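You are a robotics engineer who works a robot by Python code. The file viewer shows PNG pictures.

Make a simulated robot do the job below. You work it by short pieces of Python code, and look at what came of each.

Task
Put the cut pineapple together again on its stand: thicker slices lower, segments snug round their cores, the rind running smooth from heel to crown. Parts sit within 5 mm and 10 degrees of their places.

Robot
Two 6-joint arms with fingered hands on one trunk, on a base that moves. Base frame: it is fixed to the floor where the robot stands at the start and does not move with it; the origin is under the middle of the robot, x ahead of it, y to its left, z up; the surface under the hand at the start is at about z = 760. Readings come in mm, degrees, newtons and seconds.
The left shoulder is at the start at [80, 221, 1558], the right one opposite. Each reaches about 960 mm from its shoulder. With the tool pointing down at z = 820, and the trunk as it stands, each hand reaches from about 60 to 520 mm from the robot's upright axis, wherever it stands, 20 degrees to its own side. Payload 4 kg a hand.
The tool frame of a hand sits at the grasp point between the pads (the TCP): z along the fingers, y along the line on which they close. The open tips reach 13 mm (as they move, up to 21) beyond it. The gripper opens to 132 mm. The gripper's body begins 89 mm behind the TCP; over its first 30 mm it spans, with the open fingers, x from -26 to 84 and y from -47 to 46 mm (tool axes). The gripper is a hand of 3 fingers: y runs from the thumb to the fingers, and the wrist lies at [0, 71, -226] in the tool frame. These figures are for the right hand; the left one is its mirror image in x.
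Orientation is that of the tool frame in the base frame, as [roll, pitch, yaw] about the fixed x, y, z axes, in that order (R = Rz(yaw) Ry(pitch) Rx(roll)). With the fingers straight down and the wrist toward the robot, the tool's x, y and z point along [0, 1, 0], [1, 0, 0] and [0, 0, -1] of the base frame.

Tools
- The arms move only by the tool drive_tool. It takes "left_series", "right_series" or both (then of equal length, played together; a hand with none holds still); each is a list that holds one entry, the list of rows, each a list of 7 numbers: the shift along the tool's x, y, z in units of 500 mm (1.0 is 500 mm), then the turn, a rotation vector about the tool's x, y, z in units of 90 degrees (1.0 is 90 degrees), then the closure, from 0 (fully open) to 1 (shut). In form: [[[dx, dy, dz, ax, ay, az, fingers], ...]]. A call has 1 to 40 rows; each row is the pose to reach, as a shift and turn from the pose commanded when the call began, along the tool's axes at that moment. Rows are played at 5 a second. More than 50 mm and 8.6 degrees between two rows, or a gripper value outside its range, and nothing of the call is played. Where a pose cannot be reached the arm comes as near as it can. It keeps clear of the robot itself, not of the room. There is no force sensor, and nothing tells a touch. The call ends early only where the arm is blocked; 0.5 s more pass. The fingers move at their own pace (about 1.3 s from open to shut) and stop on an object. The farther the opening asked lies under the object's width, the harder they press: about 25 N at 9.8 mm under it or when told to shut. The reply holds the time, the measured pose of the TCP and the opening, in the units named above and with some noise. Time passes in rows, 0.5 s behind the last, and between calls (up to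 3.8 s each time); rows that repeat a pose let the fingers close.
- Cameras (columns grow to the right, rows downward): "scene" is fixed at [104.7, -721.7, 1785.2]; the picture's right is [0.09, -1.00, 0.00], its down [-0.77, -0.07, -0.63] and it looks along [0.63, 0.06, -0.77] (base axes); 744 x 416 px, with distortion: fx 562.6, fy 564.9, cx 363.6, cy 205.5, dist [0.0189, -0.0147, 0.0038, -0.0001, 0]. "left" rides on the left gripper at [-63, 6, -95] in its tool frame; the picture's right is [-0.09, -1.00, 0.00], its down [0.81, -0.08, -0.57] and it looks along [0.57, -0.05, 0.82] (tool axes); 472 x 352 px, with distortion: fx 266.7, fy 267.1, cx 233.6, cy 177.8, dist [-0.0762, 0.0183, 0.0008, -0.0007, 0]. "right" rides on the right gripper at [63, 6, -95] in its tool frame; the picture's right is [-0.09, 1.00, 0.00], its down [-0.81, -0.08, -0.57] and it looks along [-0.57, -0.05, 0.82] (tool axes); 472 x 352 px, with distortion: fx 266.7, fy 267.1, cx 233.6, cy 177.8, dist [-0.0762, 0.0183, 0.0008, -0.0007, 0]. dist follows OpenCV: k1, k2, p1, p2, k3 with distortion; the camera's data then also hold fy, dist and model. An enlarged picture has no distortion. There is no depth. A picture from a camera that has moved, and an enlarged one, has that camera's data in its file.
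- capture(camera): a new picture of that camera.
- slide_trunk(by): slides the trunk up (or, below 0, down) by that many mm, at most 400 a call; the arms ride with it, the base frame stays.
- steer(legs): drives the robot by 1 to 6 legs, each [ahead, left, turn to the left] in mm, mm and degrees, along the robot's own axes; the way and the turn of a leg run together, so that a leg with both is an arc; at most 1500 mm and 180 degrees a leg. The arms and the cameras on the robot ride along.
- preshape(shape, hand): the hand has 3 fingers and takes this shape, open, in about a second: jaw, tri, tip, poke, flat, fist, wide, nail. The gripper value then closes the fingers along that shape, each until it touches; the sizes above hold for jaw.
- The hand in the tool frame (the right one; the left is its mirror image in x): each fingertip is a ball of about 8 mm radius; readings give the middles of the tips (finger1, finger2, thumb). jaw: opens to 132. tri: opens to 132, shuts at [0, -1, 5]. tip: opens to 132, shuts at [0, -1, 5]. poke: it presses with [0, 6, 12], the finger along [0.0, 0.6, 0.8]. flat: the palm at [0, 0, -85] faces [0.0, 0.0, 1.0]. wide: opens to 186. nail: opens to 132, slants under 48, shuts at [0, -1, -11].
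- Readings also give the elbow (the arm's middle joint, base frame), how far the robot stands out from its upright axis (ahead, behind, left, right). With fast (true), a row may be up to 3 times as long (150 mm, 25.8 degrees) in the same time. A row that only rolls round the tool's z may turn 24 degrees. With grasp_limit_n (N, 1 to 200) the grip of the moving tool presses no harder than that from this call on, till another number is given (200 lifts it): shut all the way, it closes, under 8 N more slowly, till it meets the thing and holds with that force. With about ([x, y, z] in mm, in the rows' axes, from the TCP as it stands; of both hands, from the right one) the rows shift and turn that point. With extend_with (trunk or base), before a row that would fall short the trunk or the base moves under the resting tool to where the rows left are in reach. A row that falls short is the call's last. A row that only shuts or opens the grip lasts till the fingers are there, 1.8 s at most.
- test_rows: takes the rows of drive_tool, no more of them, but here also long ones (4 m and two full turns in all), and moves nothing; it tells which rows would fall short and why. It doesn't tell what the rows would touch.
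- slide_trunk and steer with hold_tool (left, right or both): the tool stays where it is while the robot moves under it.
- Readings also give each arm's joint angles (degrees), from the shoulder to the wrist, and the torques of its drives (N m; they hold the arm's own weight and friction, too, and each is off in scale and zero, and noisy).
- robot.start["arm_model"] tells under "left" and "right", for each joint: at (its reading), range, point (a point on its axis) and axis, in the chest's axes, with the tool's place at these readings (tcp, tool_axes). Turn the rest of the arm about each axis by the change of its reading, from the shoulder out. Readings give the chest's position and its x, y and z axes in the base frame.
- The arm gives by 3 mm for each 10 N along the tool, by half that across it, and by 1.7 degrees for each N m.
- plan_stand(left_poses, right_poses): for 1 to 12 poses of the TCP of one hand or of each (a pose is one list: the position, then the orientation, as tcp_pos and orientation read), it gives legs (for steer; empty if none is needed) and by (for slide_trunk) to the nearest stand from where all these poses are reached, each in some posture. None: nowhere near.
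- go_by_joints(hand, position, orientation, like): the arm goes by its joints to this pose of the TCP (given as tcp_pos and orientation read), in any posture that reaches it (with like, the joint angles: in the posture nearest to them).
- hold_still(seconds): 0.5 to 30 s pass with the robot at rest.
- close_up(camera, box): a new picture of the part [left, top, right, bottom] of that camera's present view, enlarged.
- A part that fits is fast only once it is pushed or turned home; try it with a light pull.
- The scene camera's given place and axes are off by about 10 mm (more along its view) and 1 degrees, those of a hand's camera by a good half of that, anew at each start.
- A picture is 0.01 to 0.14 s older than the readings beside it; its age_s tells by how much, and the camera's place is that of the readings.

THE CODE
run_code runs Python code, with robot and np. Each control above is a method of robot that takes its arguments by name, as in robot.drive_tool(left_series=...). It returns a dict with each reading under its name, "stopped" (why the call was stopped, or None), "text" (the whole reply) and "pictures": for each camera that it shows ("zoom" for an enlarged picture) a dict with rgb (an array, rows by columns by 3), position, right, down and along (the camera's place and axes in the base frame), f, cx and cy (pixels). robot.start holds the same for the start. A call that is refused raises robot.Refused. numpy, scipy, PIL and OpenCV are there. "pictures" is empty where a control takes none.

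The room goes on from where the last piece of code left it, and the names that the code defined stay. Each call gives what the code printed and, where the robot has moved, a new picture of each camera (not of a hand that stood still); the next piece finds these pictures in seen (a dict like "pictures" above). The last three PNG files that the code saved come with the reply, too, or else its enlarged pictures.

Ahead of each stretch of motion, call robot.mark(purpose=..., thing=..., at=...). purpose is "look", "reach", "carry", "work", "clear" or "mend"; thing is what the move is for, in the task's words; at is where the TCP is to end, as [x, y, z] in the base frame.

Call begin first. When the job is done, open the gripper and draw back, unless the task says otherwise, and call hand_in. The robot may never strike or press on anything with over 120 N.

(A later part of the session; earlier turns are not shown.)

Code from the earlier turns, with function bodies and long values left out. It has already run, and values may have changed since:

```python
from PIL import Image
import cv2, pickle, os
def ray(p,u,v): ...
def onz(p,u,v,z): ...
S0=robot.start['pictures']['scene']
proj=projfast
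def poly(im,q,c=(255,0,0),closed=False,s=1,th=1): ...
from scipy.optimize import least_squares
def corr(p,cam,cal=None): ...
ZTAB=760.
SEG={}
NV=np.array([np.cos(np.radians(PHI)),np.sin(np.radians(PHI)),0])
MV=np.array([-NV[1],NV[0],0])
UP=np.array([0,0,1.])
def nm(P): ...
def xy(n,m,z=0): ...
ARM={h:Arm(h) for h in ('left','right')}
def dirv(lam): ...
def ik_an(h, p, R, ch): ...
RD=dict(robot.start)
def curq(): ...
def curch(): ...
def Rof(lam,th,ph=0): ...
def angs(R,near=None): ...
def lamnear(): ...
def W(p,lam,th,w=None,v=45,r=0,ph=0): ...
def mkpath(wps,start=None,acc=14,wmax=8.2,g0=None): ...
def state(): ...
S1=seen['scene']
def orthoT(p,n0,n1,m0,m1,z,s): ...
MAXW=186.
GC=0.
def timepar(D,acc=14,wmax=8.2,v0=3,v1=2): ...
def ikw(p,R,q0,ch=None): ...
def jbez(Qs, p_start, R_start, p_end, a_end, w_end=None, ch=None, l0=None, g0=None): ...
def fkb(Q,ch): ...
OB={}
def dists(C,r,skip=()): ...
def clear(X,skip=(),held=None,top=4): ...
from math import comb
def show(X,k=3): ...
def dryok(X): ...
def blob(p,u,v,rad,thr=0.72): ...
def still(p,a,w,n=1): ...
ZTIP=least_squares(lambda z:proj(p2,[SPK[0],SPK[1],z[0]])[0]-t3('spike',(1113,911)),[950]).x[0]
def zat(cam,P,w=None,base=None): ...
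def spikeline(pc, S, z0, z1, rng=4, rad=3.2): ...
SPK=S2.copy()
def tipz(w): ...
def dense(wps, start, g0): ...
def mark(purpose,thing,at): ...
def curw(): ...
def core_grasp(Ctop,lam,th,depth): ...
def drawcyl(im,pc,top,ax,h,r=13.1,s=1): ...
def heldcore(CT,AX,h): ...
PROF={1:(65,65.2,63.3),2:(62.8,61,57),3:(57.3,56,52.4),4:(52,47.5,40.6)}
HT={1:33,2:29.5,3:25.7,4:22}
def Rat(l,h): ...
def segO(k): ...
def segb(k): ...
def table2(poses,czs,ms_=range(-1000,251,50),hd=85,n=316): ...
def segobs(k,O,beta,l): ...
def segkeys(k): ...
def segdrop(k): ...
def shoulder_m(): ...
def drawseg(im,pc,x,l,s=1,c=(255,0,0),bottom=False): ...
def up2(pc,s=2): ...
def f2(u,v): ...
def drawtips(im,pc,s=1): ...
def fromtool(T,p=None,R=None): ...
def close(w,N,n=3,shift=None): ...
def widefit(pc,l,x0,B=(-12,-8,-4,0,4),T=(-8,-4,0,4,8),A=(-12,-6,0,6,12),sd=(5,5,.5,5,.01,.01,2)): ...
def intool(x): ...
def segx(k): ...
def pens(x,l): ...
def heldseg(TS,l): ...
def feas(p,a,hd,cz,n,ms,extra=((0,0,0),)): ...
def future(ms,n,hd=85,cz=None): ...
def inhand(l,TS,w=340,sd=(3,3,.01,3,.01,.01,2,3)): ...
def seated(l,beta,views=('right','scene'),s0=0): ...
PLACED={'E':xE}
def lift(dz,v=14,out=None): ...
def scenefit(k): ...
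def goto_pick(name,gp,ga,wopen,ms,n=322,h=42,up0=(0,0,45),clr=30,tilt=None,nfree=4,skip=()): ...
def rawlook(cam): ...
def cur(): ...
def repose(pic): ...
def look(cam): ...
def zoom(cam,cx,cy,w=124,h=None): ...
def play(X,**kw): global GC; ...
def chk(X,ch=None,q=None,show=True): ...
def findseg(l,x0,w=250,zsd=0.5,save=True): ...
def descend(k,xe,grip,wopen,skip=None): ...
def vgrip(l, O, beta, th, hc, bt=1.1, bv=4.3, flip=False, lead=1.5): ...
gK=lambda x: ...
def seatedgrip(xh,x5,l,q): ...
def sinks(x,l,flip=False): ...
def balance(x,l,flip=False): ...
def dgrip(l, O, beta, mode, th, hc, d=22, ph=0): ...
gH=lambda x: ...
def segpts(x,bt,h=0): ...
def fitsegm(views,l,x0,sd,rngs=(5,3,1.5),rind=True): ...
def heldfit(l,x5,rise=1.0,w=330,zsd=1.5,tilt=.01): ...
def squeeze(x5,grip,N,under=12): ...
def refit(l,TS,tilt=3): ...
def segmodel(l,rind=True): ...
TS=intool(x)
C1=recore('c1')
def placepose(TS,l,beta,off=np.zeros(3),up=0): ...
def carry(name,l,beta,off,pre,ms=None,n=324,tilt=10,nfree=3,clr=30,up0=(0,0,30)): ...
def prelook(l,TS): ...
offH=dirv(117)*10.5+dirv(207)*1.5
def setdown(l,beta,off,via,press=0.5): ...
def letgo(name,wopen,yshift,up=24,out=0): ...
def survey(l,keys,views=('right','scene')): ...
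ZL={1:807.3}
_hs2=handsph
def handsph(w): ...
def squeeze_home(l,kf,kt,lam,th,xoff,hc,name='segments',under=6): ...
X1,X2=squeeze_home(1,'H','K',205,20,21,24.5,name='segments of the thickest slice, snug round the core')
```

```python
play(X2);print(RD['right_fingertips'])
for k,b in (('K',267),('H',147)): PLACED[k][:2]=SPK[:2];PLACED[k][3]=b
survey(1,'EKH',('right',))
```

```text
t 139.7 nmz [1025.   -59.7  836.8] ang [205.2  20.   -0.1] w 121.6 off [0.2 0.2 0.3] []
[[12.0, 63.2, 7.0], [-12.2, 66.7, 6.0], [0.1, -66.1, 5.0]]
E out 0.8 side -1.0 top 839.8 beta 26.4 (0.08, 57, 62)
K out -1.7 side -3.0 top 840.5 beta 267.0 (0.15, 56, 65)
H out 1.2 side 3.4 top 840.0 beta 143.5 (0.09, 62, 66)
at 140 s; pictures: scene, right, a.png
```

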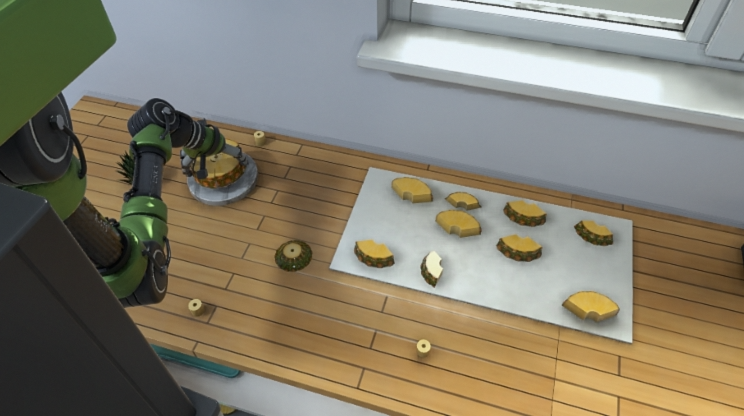

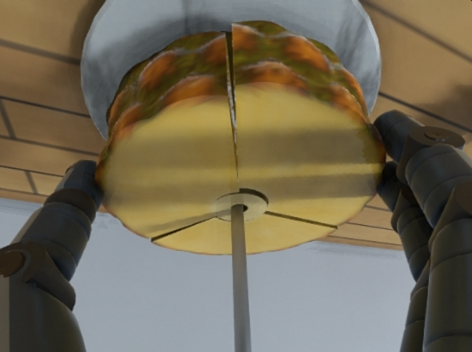

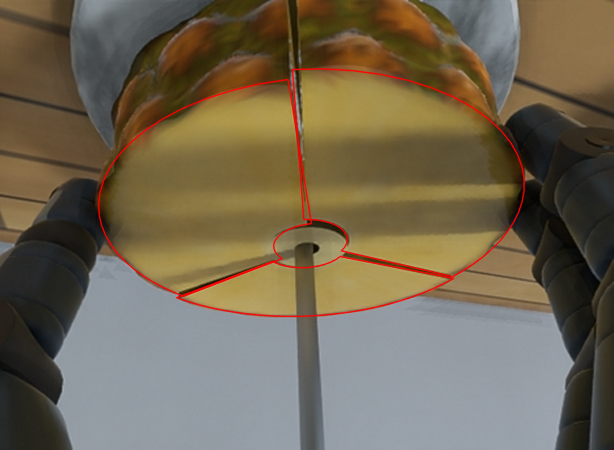

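```python
p,R=cur();a=np.array(angs(R,lamnear()));mark('clear','segments of the thickest slice',p);play(still(p,a,146,3))
def survey(l,keys,views=('right','scene')):
    pcs=[corr(zat(c,SPK+[0,0,ZL[l+1]-8],400 if c=='right' else 124),c) for c in views];ims=[up2(pc,1.3 if c=='right' else 1.7) for c,pc in zip(views,pcs)]
    for k in keys:
        x0=PLACED[k].copy();x0[2]=ZL[l+1];x0[4:]=0
        x,q=fitsegm(pcs,l,x0,[2.5,2.5,.4,2.5,.01,.01,.01],rngs=(3,1.8,1.2));e=x[:3]-SPK;PLACED[k]=x;segobs(k,np.r_[x[:2],ZL[l]],x[3],l)
        print(k,'out %.1f side %.1f top %.1f beta %.1f'%(e@dirv(x[3]),e@dirv(x[3]+90),x[2],x[3]),'CoM off %.1f'%np.linalg.norm(e[:2]),q)
        for c,pc,im in zip(views,pcs,ims): drawseg(im,pc,x,l,1.3 if c=='right' else 1.7)
    Image.fromarray(np.hstack([im[:450] if c=='right' else im[130:580,330:930] for c,im in zip(views,ims)])).save('a.png');return pcs
def topview(pcs,l,r=72,s=3.2,name='a.png'):
    c=nm(SPK);ims=[]
    for pc in pcs:
        im,_=orthoT(pc,c[0]-r,c[0]+r,c[1]-r,c[1]+r,ZL[l+1],s)
        for rr in (13.1,PROF[l][2]) if l in PROF else (): cv2.circle(im,(int(r*s*16),int(r*s*16)),int(rr*s*16),(255,0,0),1,cv2.LINE_AA,4)
        ims.append(im[:int(2*r*s),:int(2*r*s)])
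    Image.fromarray(np.hstack(ims)).save(name)
pcs=survey(1,'EKH',('right',));topview(pcs+[corr(zat('scene',SPK+[0,0,835]),'scene')],1)
```

```text
t 141.3 nmz [1025.2  -59.6  836.9] ang [205.2  20.   -0.1] w 146.0 off [0.2 0.  0.1] []
E out 1.1 side -0.7 top 839.9 beta 26.3 CoM off 1.3 (0.09, 59, 63)
K out -1.2 side -3.1 top 841.2 beta 266.9 CoM off 3.3 (0.16, 54, 66)
H out 1.9 side 3.6 top 840.8 beta 144.2 CoM off 4.1 (0.09, 61, 66)
at 141 s; pictures: scene, right, a.png
```

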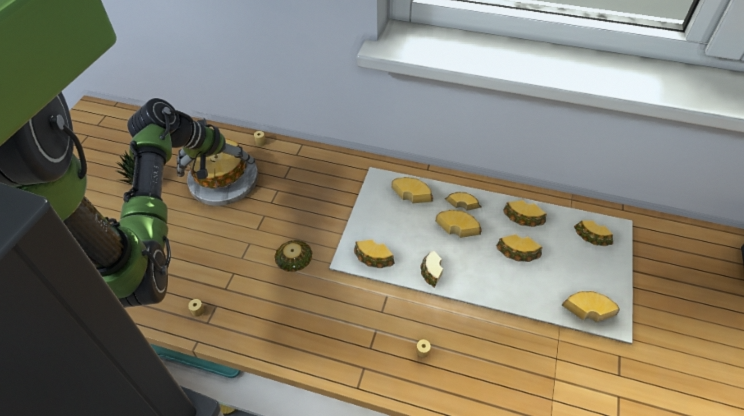

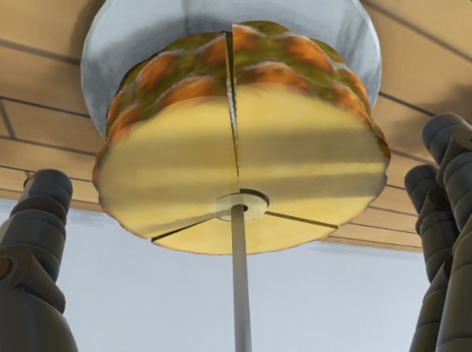

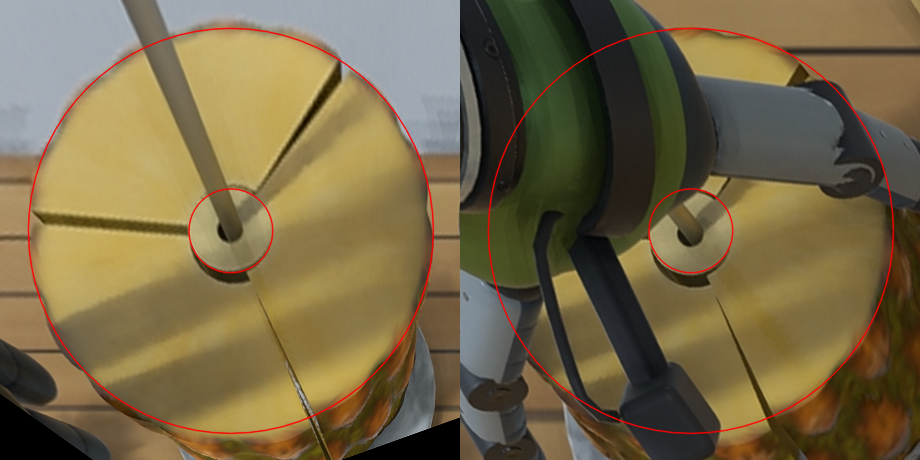

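```python
def two_tip(Pt,Pf,th,near,fx=-12):
    d=Pf-Pt;L=np.linalg.norm(d[:2]);az=np.degrees(np.arctan2(d@MV,d@NV));gam=np.degrees(np.arcsin(-fx*np.cos(np.radians(th))/L))
    lam=near+(az+90+gam-near+180)%360-180;w=L*np.cos(np.radians(gam))-17;R=Rof(lam,th)
    return Pt-R@np.array([0,-(w/2+9),5 if w<132 else tipz(w)]),np.array([lam,th,0]),w
def nudge(l,sig,th,hc,al0,al1=25,gap=6,over=1.5,name='segments',flip=False):
    R_=Rat(l,hc+1);s=-1 if flip else 1;near=sig+(180 if flip else 0)
    def pose(al,g):
        C=SPK+[0,0,ZL[l]+hc];p,a,w=two_tip(C+dirv(sig+s*al)*(R_+9+g),C+dirv(sig-s*al)*(R_+8+g),th,near,-12*s);return p,a,w
    p,R=cur();S=[np.r_[p,angs(R,lamnear()),GC,14]];near=S[0][3]
    for al in np.linspace(al0,al1,30):
        p,a,w=pose(al,gap+2*(al-al1)/(al0-al1)+3*np.sin(np.pi*(al-al1)/(al0-al1)));S.append(np.r_[p,a,1-w/MAXW,14])
    pe,ae,we=pose(al1,gap);end=pe-dirv(sig)*(gap+over)/np.cos(np.radians(al1))
    X1=timepar(np.array(S));X2=timepar(dense([W(end+dirv(sig)*5,*ae[:2],v=3.5),W(end,*ae[:2],v=1.8)],np.r_[pe,ae],1-we/MAXW))
    X=np.vstack([X1,X2]);mark('work',name,end);Q,M,E=chk(X);clear(X1,top=4);assert E.max()<1
    return X
X=nudge(1,205,20,20,68,name='segments of the thickest slice, snug round the core')
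play(X);print(RD['right_fingertips'])
pcs=survey(1,'EKH',('right',));topview(pcs+[corr(zat('scene',SPK+[0,0,835]),'scene')],1)
```

```text
plan rows 11 margins [ 43.  60.  43. 124.  36.  80.] err 0.1 elbow 65 lowz 832
   clear [('H1', (2, 6, 6)), ('K2', (5, 6, 12)), ('H0', (5, 2, 7)), ('H3', (6, 6, 6))]
t 144.1 nmz [981.7 -81.6 831.7] ang [213.9  19.9   0.1] w 47.5 off [ 0.   0.1 -0.3] []
[[12.4, 32.3, 4.9], [-11.2, 32.0, 5.5], [-0.6, -29.8, 2.9]]
E out 3.7 side -0.8 top 839.7 beta 26.5 CoM off 3.8 (0.08, 60, 64)
K out -0.4 side -1.6 top 841.1 beta 267.8 CoM off 1.7 (0.15, 56, 60)
H out 0.9 side 2.3 top 841.0 beta 145.9 CoM off 2.5 (0.13, 52, 66)
at 144 s; pictures: scene, right, a.png
```

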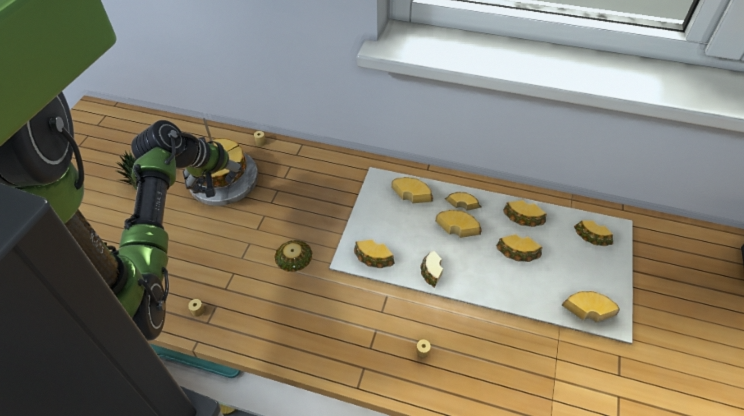

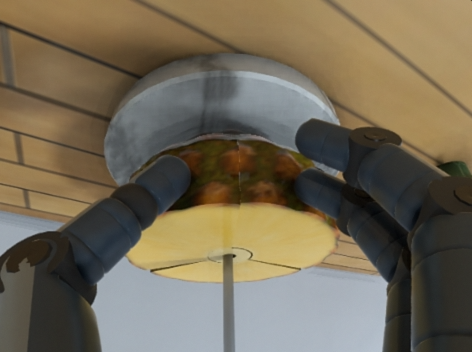

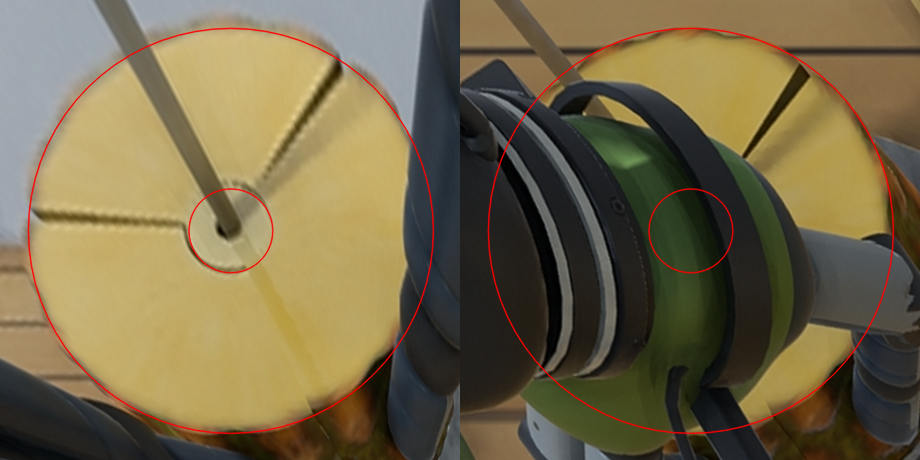

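```python
for k in 'EKH': segdrop(k)
OB['stack']=(*SPK[:2],67,ZL[2]);OB.pop('core',None)
OB['c1']=(*C1[:2],13.5,C1[2])
def fullclear(p,a,w,skip=(),ch=None):
    ch=ch or curch();q,L=ik_an('right',p,Rof(*a),ch)
    if q is None or L>712: return None
    P=ARM['right'].fk(q,True)[2]@ch[1].T+ch[0];u=(P[2]-P[4])/np.linalg.norm(P[2]-P[4])
    S=handsph(w);C=np.vstack([p+S[:,:3]@Rof(*a).T,[P[4]+u*d for d in (50,100,150,200)]]);r=np.r_[S[:,3],[52]*4]
    d=sorted((round(float(v.min())),k,int(v.argmin())) for k,v in dists(C,r,skip+('table',)).items())
    return d[:3],round(L),ARM['right'].margin(q).min().round()
print(shoulder_m(),nm(corr(S0,'scene')['position']),[nm(onz(corr(S1,'scene'),u,v,ZTAB))[0].round() for u,v in ((170,113),(290,140))])
for th in (22,27):
    for lam in (205,215,222,230,240,250):
        print(th,lam,fullclear(core_grasp(C1,lam,th,10),[lam,th,0],40,('c1',)))
zw=zat('scene',C1);Image.fromarray(zw['rgb'][60:330,150:600]).save('a.png')
```

```text
-197.06300197975656 [ 261.5 -679.6 1790.9] [np.float64(1230.0), np.float64(1220.0)]
22 205 ([(-12, 'spike', 28), (4, 'table', 0), (10, 'stack', 23)], 691, np.float64(36.0))
22 215 ([(-7, 'spike', 28), (4, 'table', 0), (12, 'stack', 4)], 685, np.float64(34.0))
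22 222 ([(1, 'spike', 28), (4, 'table', 0), (9, 'wall', 16)], 682, np.float64(33.0))
22 230 ([(3, 'wall', 16), (4, 'table', 0), (9, 'stack', 4)], 682, np.float64(31.0))
22 240 ([(-5, 'wall', 16), (4, 'table', 0), (11, 'stack', 4)], 684, np.float64(29.0))
22 250 ([(-12, 'wall', 16), (4, 'table', 0), (16, 'stack', 10)], 689, np.float64(27.0))
27 205 ([(-26, 'spike', 28), (3, 'table', 0), (5, 'stack', 23)], 682, np.float64(35.0))
27 215 ([(-12, 'spike', 28), (3, 'table', 0), (10, 'stack', 4)], 677, np.float64(33.0))
27 222 ([(1, 'spike', 28), (3, 'table', 0), (8, 'stack', 4)], 675, np.float64(31.0))
27 230 ([(3, 'table', 0), (5, 'wall', 16), (8, 'stack', 4)], 676, np.float64(30.0))
27 240 ([(-3, 'wall', 16), (3, 'table', 0), (11, 'stack', 4)], 680, np.float64(27.0))
27 250 ([(-11, 'wall', 16), (3, 'table', 0), (15, 'stack', 10)], 688, np.float64(21.0))
at 144 s; pictures: a.png
```

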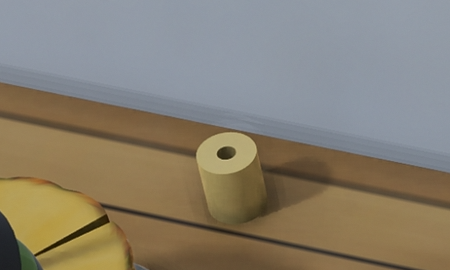

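```python
def fullclear(p,a,w,skip=(),ch=None):
    ch=ch or curch();q,L=ik_an('right',p,Rof(*a),ch)
    if q is None or L>712: return None,round(L)
    P=ARM['right'].fk(q,True)[2]@ch[1].T+ch[0];u=(P[2]-P[4])/np.linalg.norm(P[2]-P[4])
    S=handsph(w);C=np.vstack([p+S[:,:3]@Rof(*a).T,[P[4]+u*d for d in (50,100,150,200)]]);r=np.r_[S[:,3],[50]*4]
    d=sorted((round(float(v.min())),k,int(v.argmin())) for k,v in dists(C,r,skip).items() if k!='table')
    return d[:3],round(L),float(ARM['right'].margin(q).min().round())
for th,ph in ((16,0),(16,8),(16,-8),(13,0)):
    for lam in (185,195,205,213,220):
        R=Rof(lam,th,ph);print(th,ph,lam,fullclear(C1-[0,0,7]-R[:,2]*5,[lam,th,ph],40,('c1',)))
```

```text
16 0 185 (None, 723)
16 0 195 ([(13, 'stack', 23), (16, 'spike', 29), (27, 'stand', 2)], 712, 28.0)
16 0 205 ([(10, 'spike', 28), (20, 'stack', 23), (21, 'wall', 16)], 702, 36.0)
16 0 213 ([(8, 'spike', 28), (14, 'wall', 16), (16, 'stack', 4)], 697, 35.0)
16 0 220 ([(8, 'wall', 16), (9, 'spike', 28), (13, 'stack', 4)], 693, 34.0)
16 8 185 (None, 738)
16 8 195 (None, 722)
16 8 205 ([(2, 'spike', 28), (11, 'stack', 23), (20, 'stand', 2)], 708, 32.0)
16 8 213 ([(-10, 'spike', 28), (14, 'stack', 5), (17, 'stand', 2)], 698, 38.0)
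16 8 220 ([(-16, 'spike', 28), (10, 'stack', 4), (14, 'stand', 2)], 691, 37.0)
16 -8 185 (None, 712)
16 -8 195 ([(19, 'stack', 23), (27, 'spike', 29), (27, 'wall', 14)], 706, 33.0)
16 -8 205 ([(17, 'wall', 16), (22, 'stack', 4), (25, 'stand', 2)], 702, 33.0)
16 -8 213 ([(9, 'wall', 16), (19, 'stack', 4), (23, 'stand', 2)], 700, 32.0)
16 -8 220 ([(3, 'wall', 16), (17, 'stack', 4), (21, 'stand', 2)], 700, 31.0)
13 0 185 (None, 731)
13 0 195 (None, 720)
13 0 205 ([(19, 'spike', 29), (19, 'wall', 16), (23, 'stack', 4)], 710, 30.0)
13 0 213 ([(12, 'wall', 16), (16, 'spike', 28), (18, 'stack', 4)], 704, 35.0)
13 0 220 ([(6, 'wall', 16), (14, 'stack', 4), (15, 'spike', 28)], 699, 35.0)
at 144 s; pictures: none, as the robot has not moved
```

```python
def optpath(p0,R0_,q0,p1,a1,qseed,w0,w1,ch=None,up0=None,up1=None,clr=35,held=None,skip=(),tilt=None,l0=None,nfree=3,init=None):
    ch=ch or curch();A=ARM['right'];R1_=Rof(*a1)
    q0,_=ikw(p0,R0_,q0,ch);q1,e=ikw(p1,R1_,qseed,ch);assert e<1,('end unreachable',q1,e)
    pre=[q0]+([ikw(p0+up0,R0_,q0,ch)[0]] if up0 is not None else []);post=([ikw(p1+up1,R1_,q1,ch)[0]] if up1 is not None else [])+[q1]
    n=len(pre)+len(post)+nfree-1;t=np.linspace(0,1,56);Bm=np.stack([comb(n,i)*t**i*(1-t)**(n-i) for i in range(n+1)],1)
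    S=np.array([handsph(w0+(w1-w0)*u) if held is None else np.vstack([handsph(w0),held]) for u in t]);rr=np.hstack([S[:,:,3],np.full((len(t),4),50.)])
    def ev(Q):
        p,R,P=fkb(Q,ch);C=p[:,None]+np.einsum('nij,nkj->nki',R,S[:,:,:3]);u=P[2]-P[4];u/=np.linalg.norm(u,axis=1)[:,None]
        Fa=np.stack([P[4]+u*d for d in (45,90,140,200)],1)@ch[1].T+ch[0]
        return p,R,P,np.array([d.min(1) for d in dists(np.hstack([C,Fa]),rr,skip).values()])
    D0=ev(Bm@np.array(pre+[q0]*nfree+post))[3];c0,c1=D0[:,:1],D0[:,-1:]
    def f(x):
        Q=Bm@np.array(pre+list(x.reshape(nfree,6))+post);p,R,P,D=ev(Q)
        s0=np.linalg.norm(p-p[0],axis=1);s1=np.linalg.norm(p-p[-1],axis=1)
        need=np.minimum(clr,np.minimum(c0-1+0.35*s0,c1-1+0.35*s1))
        e=P[2];eg=np.maximum(e[:,0]-12,-195-e[:,1])
        mg=np.minimum(Q-A.rg[:,0],A.rg[:,1]-Q);mneed=np.minimum(4,np.minimum(mg[0]+t[:,None]*30,mg[-1]+(1-t[:,None])*30))
        r=[np.diff(p,axis=0).ravel()/48*3,np.diff(R,axis=0).ravel()*(57.3/8.2/1.41)*3,np.diff(Q,axis=0).ravel()/12*1.5,np.maximum(need-D,0).ravel()*0.6,np.maximum(mneed-mg,0).ravel()*3,np.maximum(8-eg,0),np.maximum(np.minimum(14,np.abs(Q[[0,-1],4]).min())+Q[:,4],0),np.maximum(min(16,Q[[0,-1],2].min())-Q[:,2],0)]
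        if tilt is not None:
            u=R@(R0_.T@UP);r.append(np.maximum(np.degrees(np.arccos(np.clip(u[:,2],-1,1)))-tilt,0)*1.5);r.append(u[:,:2].ravel()*3)
        return np.concatenate(r)
    x0=np.array([pre[-1]+(post[0]-pre[-1])*(i+1)/(nfree+1) for i in range(nfree)]) if init is None else np.array(init,float)
    s=least_squares(f,x0.ravel(),max_nfev=120,x_scale=10)
    return jbez(pre+list(s.x.reshape(nfree,6))+post,p0,R0_,p1,a1,w1,ch,l0,1-w0/MAXW)
def clear(X,skip=(),held=None,top=4,Q=None):
    best={};ch=curch()
    for i,s in enumerate(X):
        S=handsph((1-s[6])*MAXW);S=S if held is None else np.vstack([S,held]);C=s[:3]+S[:,:3]@Rof(*s[3:6]).T;r=S[:,3]
        if Q is not None:
            P=ARM['right'].fk(Q[i],True)[2]@ch[1].T+ch[0];u=(P[2]-P[4])/np.linalg.norm(P[2]-P[4]);C=np.vstack([C,[P[4]+u*d for d in (45,90,140,200)]]);r=np.r_[r,[50]*4]
        for k,d in dists(C,r,skip).items():
            if k not in best or d.min()<best[k][0]: best[k]=(round(float(d.min())),i,int(d.argmin()))
    b=sorted(best.items(),key=lambda kv:kv[1][0]);print('   clear',' '.join('%s:%d@%d/%d'%(k,*v) for k,v in b[:top]));return b[0][1][0]
def transit(p1,a1,w1,up0=None,up1=(0,0,30.),clr=35,held=None,tilt=None,v=44,acc=12,skip=(),qseed=None,dry=False,init=None,nfree=3,minclr=1,**kw):
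    p,R=cur();q=curq()
    if qseed is None: qseed,_=ik_an('right',np.array(p1,float),Rof(*a1),curch())
    D=optpath(p,R,q,np.array(p1,float),a1,qseed,curw(),w1,up0=None if up0 is None else np.array(up0,float),up1=None if up1 is None else np.array(up1,float),clr=clr,held=held,tilt=tilt,skip=skip,init=init,nfree=nfree)
    D[:,7]=v;X=timepar(D,acc=acc);Q,M,E=chk(X);c=clear(X,held=held,skip=skip,Q=Q);show(X,max(2,len(X)//6))
    if dry: return X
    assert E.max()<2 and c>=minclr and dryok(X),'path not ok'
    play(X,**kw);return X
def backoff(name,vec,v=14,w=None):
    p,R=cur();a=angs(R,lamnear());mark('clear',name,p+vec);X=mkpath([W(p+vec,*a[:2],ph=a[2],v=v,w=w)]);Q,M,E=chk(X,show=False);assert E.max()<1.5;play(X)
backoff('segments of the thickest slice',dirv(205)*16+UP*6)
aC=[202,16,-4];gC=C1-[0,0,8]-Rof(*aC)[:,2]*5
mark('reach','second core',gC)
transit(gC+[0,0,36]+dirv(202)*3,aC,44,up0=dirv(250)*30+UP*25,up1=(0,0,20),clr=25,nfree=4,v=36)
zc=zat('right',C1-[0,0,12],130);pc=corr(zc,'right');im=zc['rgb'].copy();drawcyl(im,pc,C1,UP,30);Image.fromarray(im).save('b.png')
pcs=survey(1,'EKH',('scene',));topview(pcs,1)
for k in 'EKH': segdrop(k)
```

```text
t 145.2 nmz [967.2 -88.5 838.1] ang [213.8  19.9   0.1] w 49.1 off [-0.1 -0.1  0.4] []
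plan rows 11 margins [ 32.  59.  38. 127.  36.  70.] err 0.0 elbow 61 lowz 823
   clear stack:12@0/6 c1:22@10/12 wall:25@10/16 spike:26@4/10
   966,-94,845 214/20/-0 | 994,-113,877 211/19/-1 | 1060,-136,884 208/19/-2 | 1129,-127,879 205/18/-3 | 1178,-103,845 203/16/-4 | 1186,-90,823 202/16/-4
t 147.9 nmz [1186.3  -90.   822.8] ang [202.1  16.2  -3.8] w 44.5 off [ 0.3  0.  -0.5] []
E out -0.5 side -0.2 top 840.2 beta 26.4 CoM off 0.5 (0.09, 54, 61)
K out -0.3 side -1.6 top 840.3 beta 268.2 CoM off 1.6 (0.12, 51, 63)
H out 1.2 side 1.0 top 840.3 beta 145.2 CoM off 1.6 (0.14, 45, 59)
at 148 s; pictures: scene, right, b.png, a.png
```

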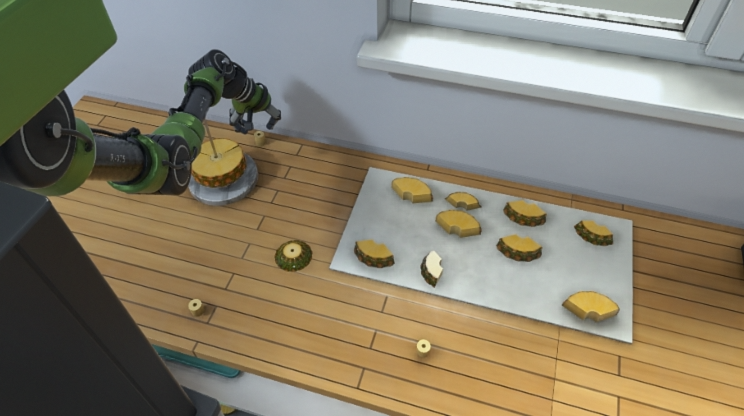

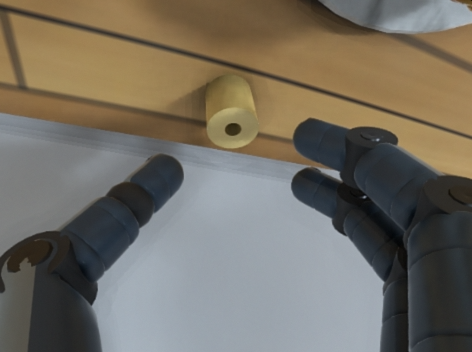

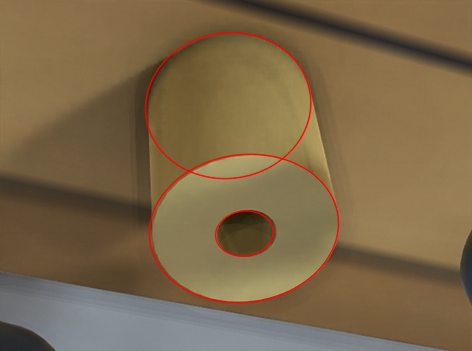

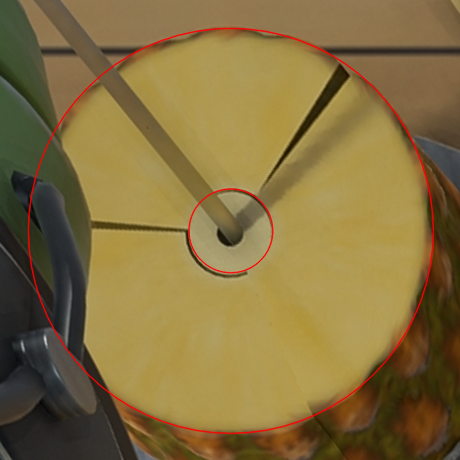

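```python
def findcore(Ctop,h,w=130):
    zc=zat('right',Ctop-[0,0,8],w);pc=corr(zc,'right');q=proj(pc,Ctop)[0];r=np.linalg.norm(proj(pc,Ctop+cur()[1][:,1]*4)[0]-q)
    b=blob(zc,*q,r*2.0,0.6);P=onz(pc,*b[0],Ctop[2]);im=zc['rgb'].copy();drawcyl(im,pc,P,UP,h);Image.fromarray(im).save('a.png');print('core',P,'moved',P-Ctop,b[1]);return P,pc
C1n,_=findcore(C1,30);assert np.linalg.norm(C1n-C1)<2.5
C1=(C1+C1n)/2;gC=C1-[0,0,8]-Rof(*aC)[:,2]*5+Rof(*aC)[:,1]*-1.0
X=mkpath([W(gC,*aC[:2],ph=aC[2],w=40,v=11)]);Q,M,E=chk(X);clear(X,skip=('c1',),Q=Q);play(X,grasp_limit_n=6)
close(15,6)
C1h,pc=findcore(C1,30,150);p,R=cur();e=dirv(aC[0]);top=C1h-e*((C1h-C1)@e)*0.6
CT=R.T@(top-p);AX=R.T@UP;ag=np.array(angs(R,lamnear()));print(CT)
```

```text
core [1139.  -354.9  790.6] moved [-0.2  0.3  0. ] [45.8 58.5]
plan rows 4 margins [ 35.  87.  37. 125.  49.  89.] err 0.0 elbow 138 lowz 787
   clear table:9@3/12 spike:18@3/29 wall:22@3/16 stack:22@3/23
t 149.2 nmz [1188.8  -90.   788. ] ang [202.   16.   -4.2] w 41.5 off [-0.4 -0.1  0.7] []
t 150.4 nmz [1188.5  -90.   788.4] ang [202.   16.   -4.3] w 21.0 off [-0.2  0.1  0.4] []
[[12.0, 17.0, 5.2], [-12.3, 18.2, 5.0], [1.3, -18.1, 3.6]]
core [1139.9 -354.   790.6] moved [0.8 1.  0. ] [40.7 59.6]
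[-2.8  2.2 -1.3]
at 150 s; pictures: scene, right, a.png
```

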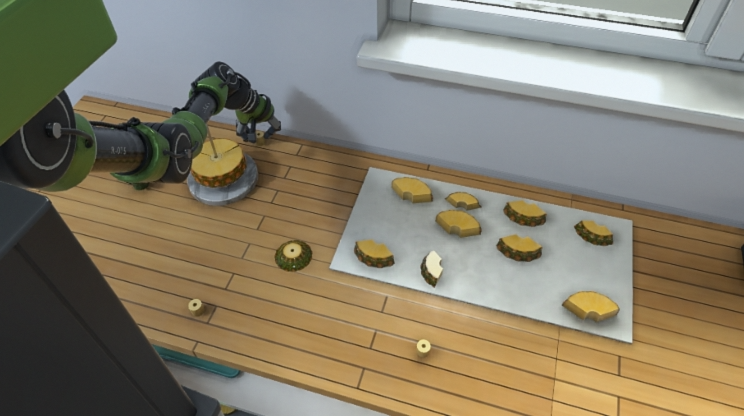

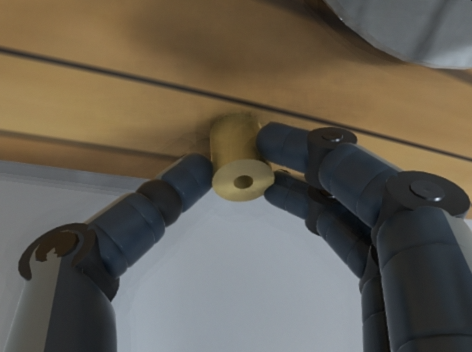

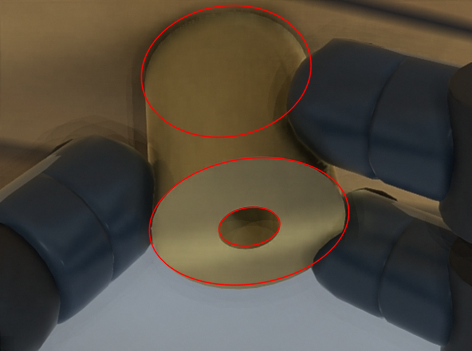

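```python
def over_spike(name,h,lam,l,gap=12,held=None,clr=35,tilt=8,up0=(0,0,70),seatz=None):
    a1=[lam,ag[1],ag[2]];p1=SPK+[0,0,ZTIP+h+gap]-Rof(*a1)@CT;mark('carry',name,SPK+[0,0,ZL[l]+h]-Rof(*a1)@CT)
    transit(p1,a1,curw(),up0=up0,up1=(0,0,35),clr=clr,held=heldcore(CT,AX,h) if held is None else held,tilt=tilt,v=38,acc=10)
def corecheck(h,r=13.1):
    p,R=cur();top=p+R@CT;ax=R@AX
    zs=zat('scene',SPK+[0,0,ZTIP+15]);zr=zat('right',top-[0,0,25],190);ims=[];LS=[]
    for z,c in ((zs,'scene'),(zr,'right')):
        pc=corr(z,c);o=spikeline(pc,SPK,ZTIP-50,ZTIP-25);LS.append((o[0],o[2]));print(c,'spike',np.array(o[:2]),'model bottom lateral %.1f'%((top-ax*h-SPK)@o[2]))
        s=3 if c=='scene' else 1.5;im=cv2.resize(z['rgb'],None,fx=s,fy=s,interpolation=cv2.INTER_CUBIC);drawcyl(im,pc,top,ax,h,r,s=s);poly(im,proj(pc,[SPK+[0,0,779],SPK+[0,0,ZTIP]]),(0,0,255),s=s)
        ims.append(im[360:880,870:1370] if c=='scene' else im[:520])
    print('model bottom - spike',(top-ax*h-SPK)[:2]);Image.fromarray(np.hstack(ims)).save('a.png');return zs,zr
OB.pop('c1')
for lam in (185,192,200): print(lam,fullclear(SPK+[0,0,1000],[lam,ag[1],ag[2]],20))
over_spike('second core',30,195,2)
zs,zr=corecheck(30)
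```

```text
185 ([(25, 'spike', 12), (144, 'stack', 0), (164, 'crown', 2)], 506, 1.0)
192 ([(25, 'spike', 12), (144, 'stack', 0), (165, 'crown', 0)], 498, 5.0)
200 ([(25, 'spike', 12), (144, 'stack', 0), (166, 'crown', 0)], 490, 9.0)
plan rows 13 margins [ 35.  84.  40. 124.   6.  77.] err 0.1 elbow 133 lowz 796
   clear table:3@0/30 spike:7@12/30 wall:22@0/16 stack:25@0/4
   1189,-90,796 201/16/-4 | 1185,-91,800 193/16/-7 | 1181,-82,843 186/15/-6 | 1165,-73,915 191/15/-4 | 1118,-71,972 192/16/-5 | 1064,-59,1000 193/16/-5 | 1044,-54,1000 195/16/-4
t 153.6 nmz [1043.2  -53.   999.1] ang [194.9  15.9  -4.2] w 20.9 off [-0.7  0.7 -0.5] []
scene spike [0.3 5.9] model bottom lateral -1.0
right spike [1.2 5.9] model bottom lateral -0.8
model bottom - spike [-0.8  0.7]
at 154 s; pictures: scene, right, a.png
```

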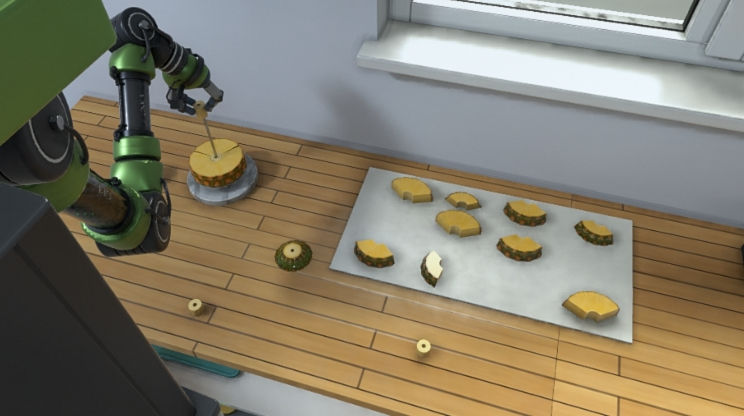

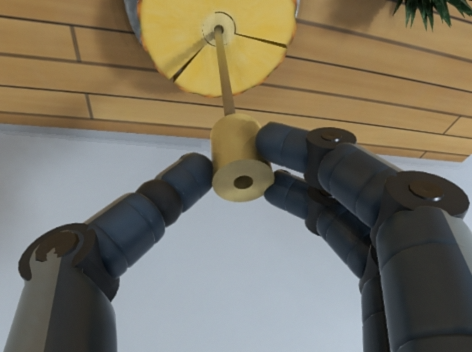

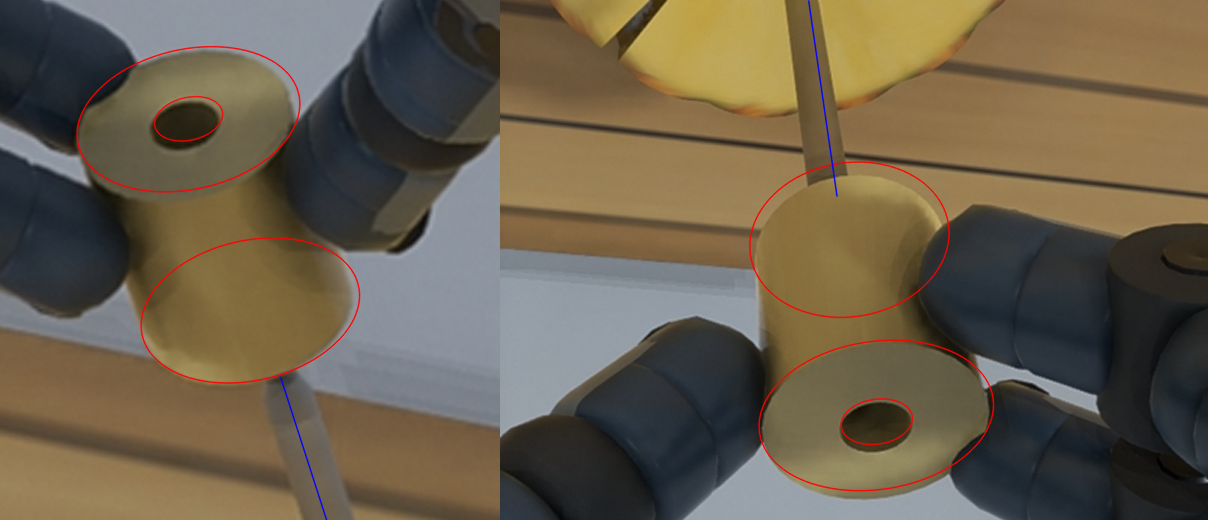

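```python
def holepix():
    p,R=cur();top=p+R@CT;zc=zoom('right',*np.round(proj(corr(look('right'),'right'),top)[0]/10)*10,110);pc=corr(zc,'right');q=proj(pc,top)[0]
    b=blob(zc,*q,85,0.6);o,d=ray(pc,*b[0]);return R.T@(o+d*((top-o)@d)-p),zc
def thread(c,h,seat_top,stage=26,stop=1.0):
    h0,_=holepix();p,R=cur();a=angs(R,lamnear());c=np.array(c,float)
    X=mkpath([W(p+c-[0,0,7],*a[:2],ph=a[2],v=5,r=3),W(p+c-[0,0,stage],*a[:2],ph=a[2],v=4.5)]);play(X)
    h1,zc=holepix();print('shift in hand',h1-h0,RD['right_fingertips']);Image.fromarray(zc['rgb']).save('b.png')
    if np.linalg.norm(h1-h0)>2.2: return False
    p,R=cur();a=angs(R,lamnear());dz=(p+R@CT)[2]-seat_top-stop
    X=mkpath([W(p-[0,0,max(dz-10,dz/2)],*a[:2],ph=a[2],v=16),W(p-[0,0,dz],*a[:2],ph=a[2],v=3.5)]);Q,M,E=chk(X);clear(X[-1:],Q=Q[-1:]);assert E.max()<1;play(X);return True
ok=thread([-0.8,-2.0,0],30,ZL[2]+29.7,stop=1.5);print(ok)
zs=zat('scene',SPK+[0,0,900],140);zr=zat('right',SPK+[0,0,860],200);im=zr['rgb'].copy();drawcyl(im,corr(zr,'right'),SPK+[0,0,ZL[2]+29.7],UP,29.7)
Image.fromarray(np.hstack([zs['rgb'][30:380,100:640],im[:350]])).save('a.png')
```

```text
t 155.2 nmz [1042.9  -55.2  973.2] ang [194.9  15.9  -4.2] w 20.9 off [ 0.1 -0.   0.1] []
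shift in hand [-0.  0. -0.] [[12.0, 17.0, 5.2], [-12.3, 18.2, 5.0], [1.3, -18.1, 3.6]]
plan rows 10 margins [ 45.  78.  44. 125.  11.  81.] err 0.0 elbow 117 lowz 869
   clear spike:3@0/6 stack:13@0/0 stand:73@0/0 table:91@0/0
t 157.5 nmz [1044.   -54.6  870.1] ang [194.8  15.9  -4.2] w 20.9 off [1.2 0.4 0.8] []
True
at 157 s; pictures: scene, right, b.png, a.png
```

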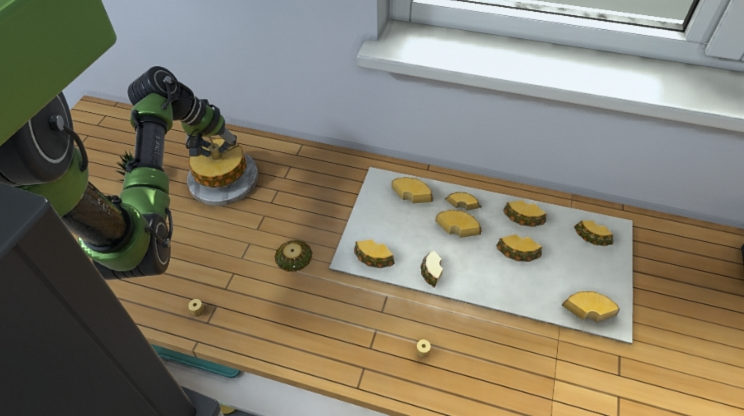

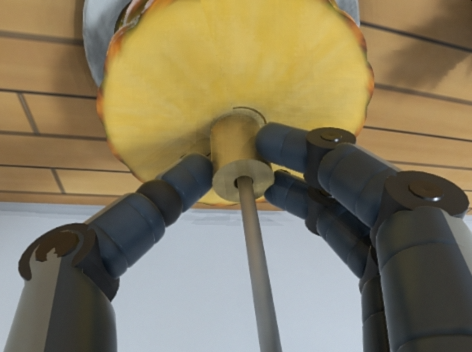

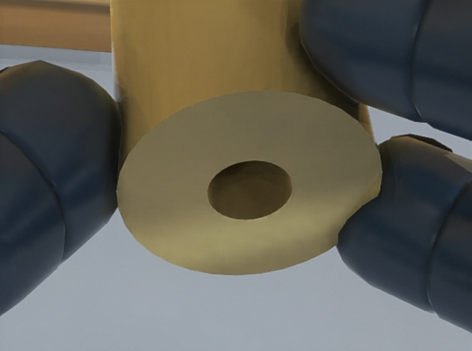

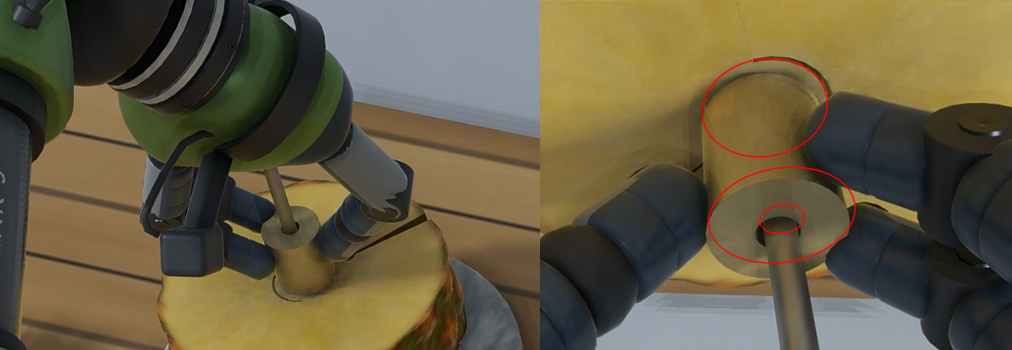

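```python
print(state())
print(OB.keys())
```

```text
t 157.5 tcp [1004.6 -289.4  870.1] nm [1044.   -54.6] ang [194.8  15.9  -4.2] w 20.9 q [ 63.  12.  92. -37. -92. -82.] chest [ 324.5 -255.6 1408.6] stopped None
None
dict_keys(['spike', 'stand', 'crown', 'cap', 'c3', 'c4', 'stack', 'A0', 'A1', 'A2', 'A3', 'A4', 'F0', 'F1', 'F2', 'F3', 'F4', 'L0', 'L1', 'L2', 'L3', 'L4', 'C0', 'C1', 'C2', 'C3', 'C4', 'G0', 'G1', 'G2', 'G3', 'G4', 'I0', 'I1', 'I2', 'I3', 'I4', 'B0', 'B1', 'B2', 'B3', 'B4', 'D0', 'D1', 'D2', 'D3', 'D4', 'J0', 'J1', 'J2', 'J3', 'J4'])
at 157 s; pictures: none, as the robot has not moved
```

```python
p,R=cur();top=p+R@CT;print('top',top,top-SPK,R@AX)
zs=zat('scene',SPK+[0,0,860]);zr=zat('right',top-[0,0,15],250)
ims=[]
for z,c in ((zs,'scene'),(zr,'right')):
    pc=corr(z,c);s=1.6 if c=='scene' else 1.4;im=up2(pc,s);drawcyl(im,pc,SPK+[0,0,ZL[3]],UP,29.5,13.1,s=s);ims.append(im[:480] if c=='right' else im[90:570,250:950])
Image.fromarray(np.hstack(ims)).save('a.png')
print({k:(np.round(nm(segO(k))),segb(k)) for k in 'AFLCGIBDJ'} if callable(segO) else SEG)
```

```text
top [1006.8 -287.2  872.3] [ -0.3  -0.9 872.3] [0. 0. 1.]
{'A': (array([1090., -507.,  767.]), np.float64(-6.661160949650267)), 'F': (array([1022., -632.,  767.]), np.float64(-1.153419861735756)), 'L': (array([ 891., -930.,  767.]), np.float64(4.213692258734881)), 'C': (array([1157., -777.,  767.]), np.float64(174.21735598556404)), 'G': (array([1058., -774.,  767.]), np.float64(180.3855012216975)), 'I': (array([ 955., -478.,  767.]), np.float64(172.67362099984285)), 'B': (array([1101., -633.,  767.]), np.float64(-1.388676437652805)), 'D': (array([1142., -934.,  767.]), np.float64(162.81842614677674)), 'J': (array([ 936., -630.,  767.]), np.float64(109.05661218027313))}
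at 157 s; pictures: a.png
```

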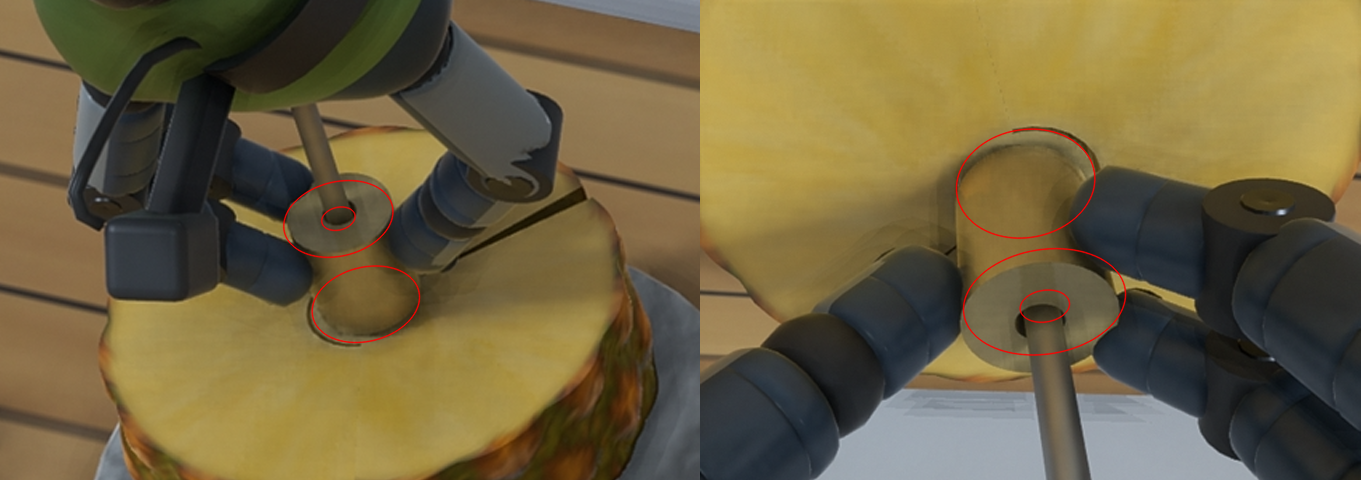

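```python
l=2;hc=HT[l]-10
OB['core']=(*SPK[:2],13.5,ZL[3])
P={}
for k,ms in (('A','bc'),('F','adc'),('L','adc')):
    for m in ms:
        p,a,w=dgrip(l,segO(k),segb(k),m,12,hc,22 if m in 'ad' else 32);P[k+m+'%d'%(a[0]%360)]=(p,a)
table2(P,(1410,1500),range(-1100,101,50),n=322)
P={}
for m,bs in (('a',(98,122,146,170,194,218,290,314)),('d',(26,50,74,98,122,146,218,242,266)),('c',(-70,-46,-22,2,26)),('b',(218,242,266,290,314))):
    for b in bs:
        p,a,w=dgrip(l,SPK+[0,0,ZL[l]],b,m,12,hc,22 if m in 'ad' else 32);P[m+'%d/%d'%(b,a[0]%360)]=(p,a)
table2(P,(1410,1500),range(-1100,101,50),n=322)
```

```text
ms from range(-1100, 101, 50) cz (1410, 1500)
  Ab293    ......7#######1.......... | .........................
  Ac233    ..........########....... | .........................
  Fa58     ......................... | .........................
  Fd118    ......................... | .........................
  Fc238    .....##########1111...... | ........#######1.........
  La64     666666666611............. | ####66##1................
  Ld124    66666666111.............. | #######1.................
  Lc244    ########7111111.......... | ########11111............
ms from range(-1100, 101, 50) cz (1410, 1500)
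  a98/158  ...............#66666#### | .................########
  a122/182 ..............########### | ................#########
  a146/206 .............############ | ..............###########
  a170/230 ............############1 | .............###########1
  a194/254 ...........###########771 | ............##########771
  a218/278 ..........########777##11 | ............#####777###11
  a290/350 .............##########11 | ................#######..
  a314/14  ...............#######64. | .........................
  d26/146  ...................6666## | .........................
  d50/170  ..................####### | .........................
  d74/194  .................######## | ....................#####
  d98/218  ................######### | ..................#######
  d122/242 ...............########## | ................#########
  d146/266 .............#########777 | ...............#######777
  d218/338 ..........#############11 | ............###########11
  d242/2   ..........############111 | ............##########111
  d266/26  ...........##########6661 | .............#########111
  c-70/170 .................######## | .........................
  c-46/194 .................######## | ....................#####
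  c-22/218 ................######### | ...................######
  c2/242   ................######### | .................########
  c26/266  ..............########777 | ................#######77
  b218/158 ..............6666666#### | ...............##########
  b242/182 .............############ | ..............###########
  b266/206 ............############1 | .............###########1
  b290/230 ...........#############1 | .............###########1
  b314/254 ...........###########771 | .............########7771
at 157 s; pictures: none, as the robot has not moved
```

```python
P={}
for k,ms in (('F','ad'),('L','ad')):
    for m in ms:
      for th in (12,8):
        p,a,w=dgrip(l,segO(k),segb(k),m,th,hc,22);P[k+m+'%d/%d'%(a[0]%360,th)]=(p,a)
table2(P,(1290,1330,1370),range(-1100,-349,50),n=324)
def chat(ms,cz,n=322):
    c,Rc=curch();return (c+xy(0,ms-shoulder_m())*[1,1,0]+[0,0,cz-c[2]],Rc)
# spike clearance at the place for lean
for l_ in (2,3,4):
  for m in 'abcd':
    o=[]
    for th in (0,4,6,8,10,12):
        p,a,w=dgrip(l_,SPK+[0,0,ZL[l_]],100,m,th,HT[l_]-10,22 if m in 'ad' else 32)
        S=handsph(w+12);C=p+S[:,:3]@Rof(*a).T;d=dists(C[18:],S[18:,3])['spike'];o.append(round(d.min()))
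    print(l_,m,o,'w %.0f'%w)
print(handsph(50).round(0))
```

```text
ms from range(-1100, -349, 50) cz (1290, 1330, 1370)
  Fa58/12  .....4666666666. | ......666666666. | .......666666...
  Fa58/8   ....666666666666 | .....6666666666. | ......#6666666..
  Fd118/12 ....66666666666. | .....666666666.. | ......6666666...
  Fd118/8  ....666666666661 | .....6666666661. | ......6666666#..
  La64/12  66666666666611.. | 6666666666611... | 666666666611....
  La64/8   6666666666661... | 6666666666611... | 666666666611....
  Ld124/12 6666666666111... | 6666666661111... | 666666661111....
  Ld124/8  66666666611111.. | 6666666661111... | 666666661111....
2 a [-3, 3, 7, 10, 14, 18] w 57
2 b [5, 12, 14, 16, 19, 22] w 52
2 c [5, 12, 11, 10, 8, 8] w 52
2 d [-3, 3, 7, 10, 14, 17] w 57
3 a [17, 21, 23, 25, 27, 30] w 52
3 b [22, 26, 29, 32, 34, 37] w 46
3 c [22, 26, 28, 27, 28, 28] w 46
3 d [17, 21, 23, 25, 27, 29] w 52
4 a [37, 40, 41, 43, 44, 46] w 43
4 b [41, 44, 46, 48, 50, 52] w 36
4 c [41, 44, 46, 47, 47, 48] w 36
4 d [37, 40, 41, 42, 44, 46] w 43
[[  12.   33.    5.    9.]
 [  12.   38.   -4.    9.]
 [  12.   43.  -12.   10.]
 [  12.   49.  -27.   10.]
 [  12.   54.  -41.   12.]
 [  12.   43.  -64.   11.]
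 [ -12.   33.    5.    9.]
 [ -12.   38.   -4.    9.]
 [ -12.   43.  -12.   10.]
 [ -12.   49.  -27.   10.]
 [ -12.   54.  -41.   12.]
 [ -12.   43.  -64.   11.]
 [   0.  -33.    5.    9.]
 [   0.  -38.   -4.    9.]
 [   0.  -43.  -12.   10.]
 [   0.  -49.  -27.   10.]
 [   0.  -54.  -41.   12.]
 [   0.  -43.  -64.   11.]
 [   0.   20. -112.   27.]
 [   0.  -20. -112.   27.]
 [   0.    0. -112.   27.]
 [ -31.    2. -108.   12.]
 [ -31.    2. -124.   12.]
 [  67.    6. -104.   18.]
 [  44.    6. -115.   10.]
 [   0.   10. -150.   36.]
 [   0.   26. -172.   38.]
 [   0.   48. -199.   42.]
 [   0.   71. -226.   58.]]
at 157 s; pictures: none, as the robot has not moved
```

```python
print(Rof(0,0,8)[:,1])
def dgrip(l,O,beta,mode,th,hc,d=22,tilt=0):
    # hc: height of the face-side tip(s); tilt>0: rind-side tips higher
    side=1 if mode in 'ac' else -1;fa=beta+60*side;e=dirv(fa);nin=dirv(fa-90*side);flip=mode in 'cd'
    ph=tilt*SGN*(1 if mode in 'ad' else -1);a=np.array([fa+(180 if flip else 0),-th if flip else th,ph]);R=Rof(*a)
    w=50
    for it in range(4):
        hr=hc+(w+17)*np.sin(np.radians(tilt));sl=np.arctan((Rat(l,hr-5)-Rat(l,hr+1))/6);R_=Rat(l,hr-8*np.sin(sl))+8*np.cos(sl)-8
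        if mode in 'ad':
            far=(np.sqrt((R_+7.5)**2-(d-11.7)**2)*.75+np.sqrt((R_+7.5)**2-(d+11.7)**2)*.25);w=(far+9)/np.cos(np.radians(tilt))-17
        else:
            far=np.sqrt((R_+8.5)**2-d*d);w=(far+8)/np.cos(np.radians(tilt))-17
    if mode in 'ad': return O+hc*UP+e*d-nin*8.7-R@np.array([0,-(w/2+9),5]),a,w
    return O+hc*UP+e*d-nin*7.7-R@np.array([0,(w/2+8),5]),a,w
SGN=1 if Rof(0,0,8)[2,1]>0 else -1
P={}
for k in 'FL':
    for th,ti,hc_ in ((7,6,13),(7,9,11)):
        p,a,w=dgrip(l,segO(k),segb(k),'a',th,hc_,22,ti);P[k+'a%d/%d'%(th,ti)]=(p,a);print(k,p,a,w)
table2(P,(1410,1450),range(-1100,-349,50),n=323)
P={}
for m,bs in (('a',(122,146,242,266)),('c',(2,26))):
    for b in bs:
        p,a,w=dgrip(l,SPK+[0,0,ZL[l]],b,m,7 if m=='a' else 4,12,22 if m in 'ad' else 27,8 if m=='a' else 5);P[m+'%d/%d'%(b,a[0]%360)]=(p,a)
        S=handsph(w+12);C=p+S[:,:3]@Rof(*a).T;print(m,b,'spike',dists(C[18:],S[18:,3])['spike'].min().round())
table2(P,(1410,1450),range(-600,101,50),n=323)
```

```text
[-0.2 -1.  -0.1]
F [ 888.9 -850.1  788.8] [58.8  7.  -6. ] 56.938340101143766
F [ 888.7 -849.6  788.7] [58.8  7.  -9. ] 56.96707189435152
L [  694.1 -1107.4   788.8] [64.2  7.  -6. ] 56.938340101143766
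L [  693.9 -1106.9   788.7] [64.2  7.  -9. ] 56.96707189435152
ms from range(-1100, -349, 50) cz (1410, 1450)
  Fa7/6    ......####66##.. | ................
  Fa7/9    ......####66##.. | ........####....
  La7/6    666666666111.... | #6666666111.....
  La7/9    6666666661111... | ##6666661111....
a 122 spike 3.0
a 146 spike 3.0
a 242 spike 3.0
a 266 spike 3.0
c 2 spike 5.0
c 26 spike 5.0
ms from range(-600, 101, 50) cz (1410, 1450)
  a122/182 ....########### | ....###########
  a146/206 ...############ | ...############
  a242/302 .#7777#######11 | ..7777#######11
  a266/326 ..###########11 | ...##########11
  c2/242   ....########### | .....##########
  c26/266  ...########777# | ....########77#
at 157 s; pictures: none, as the robot has not moved
```

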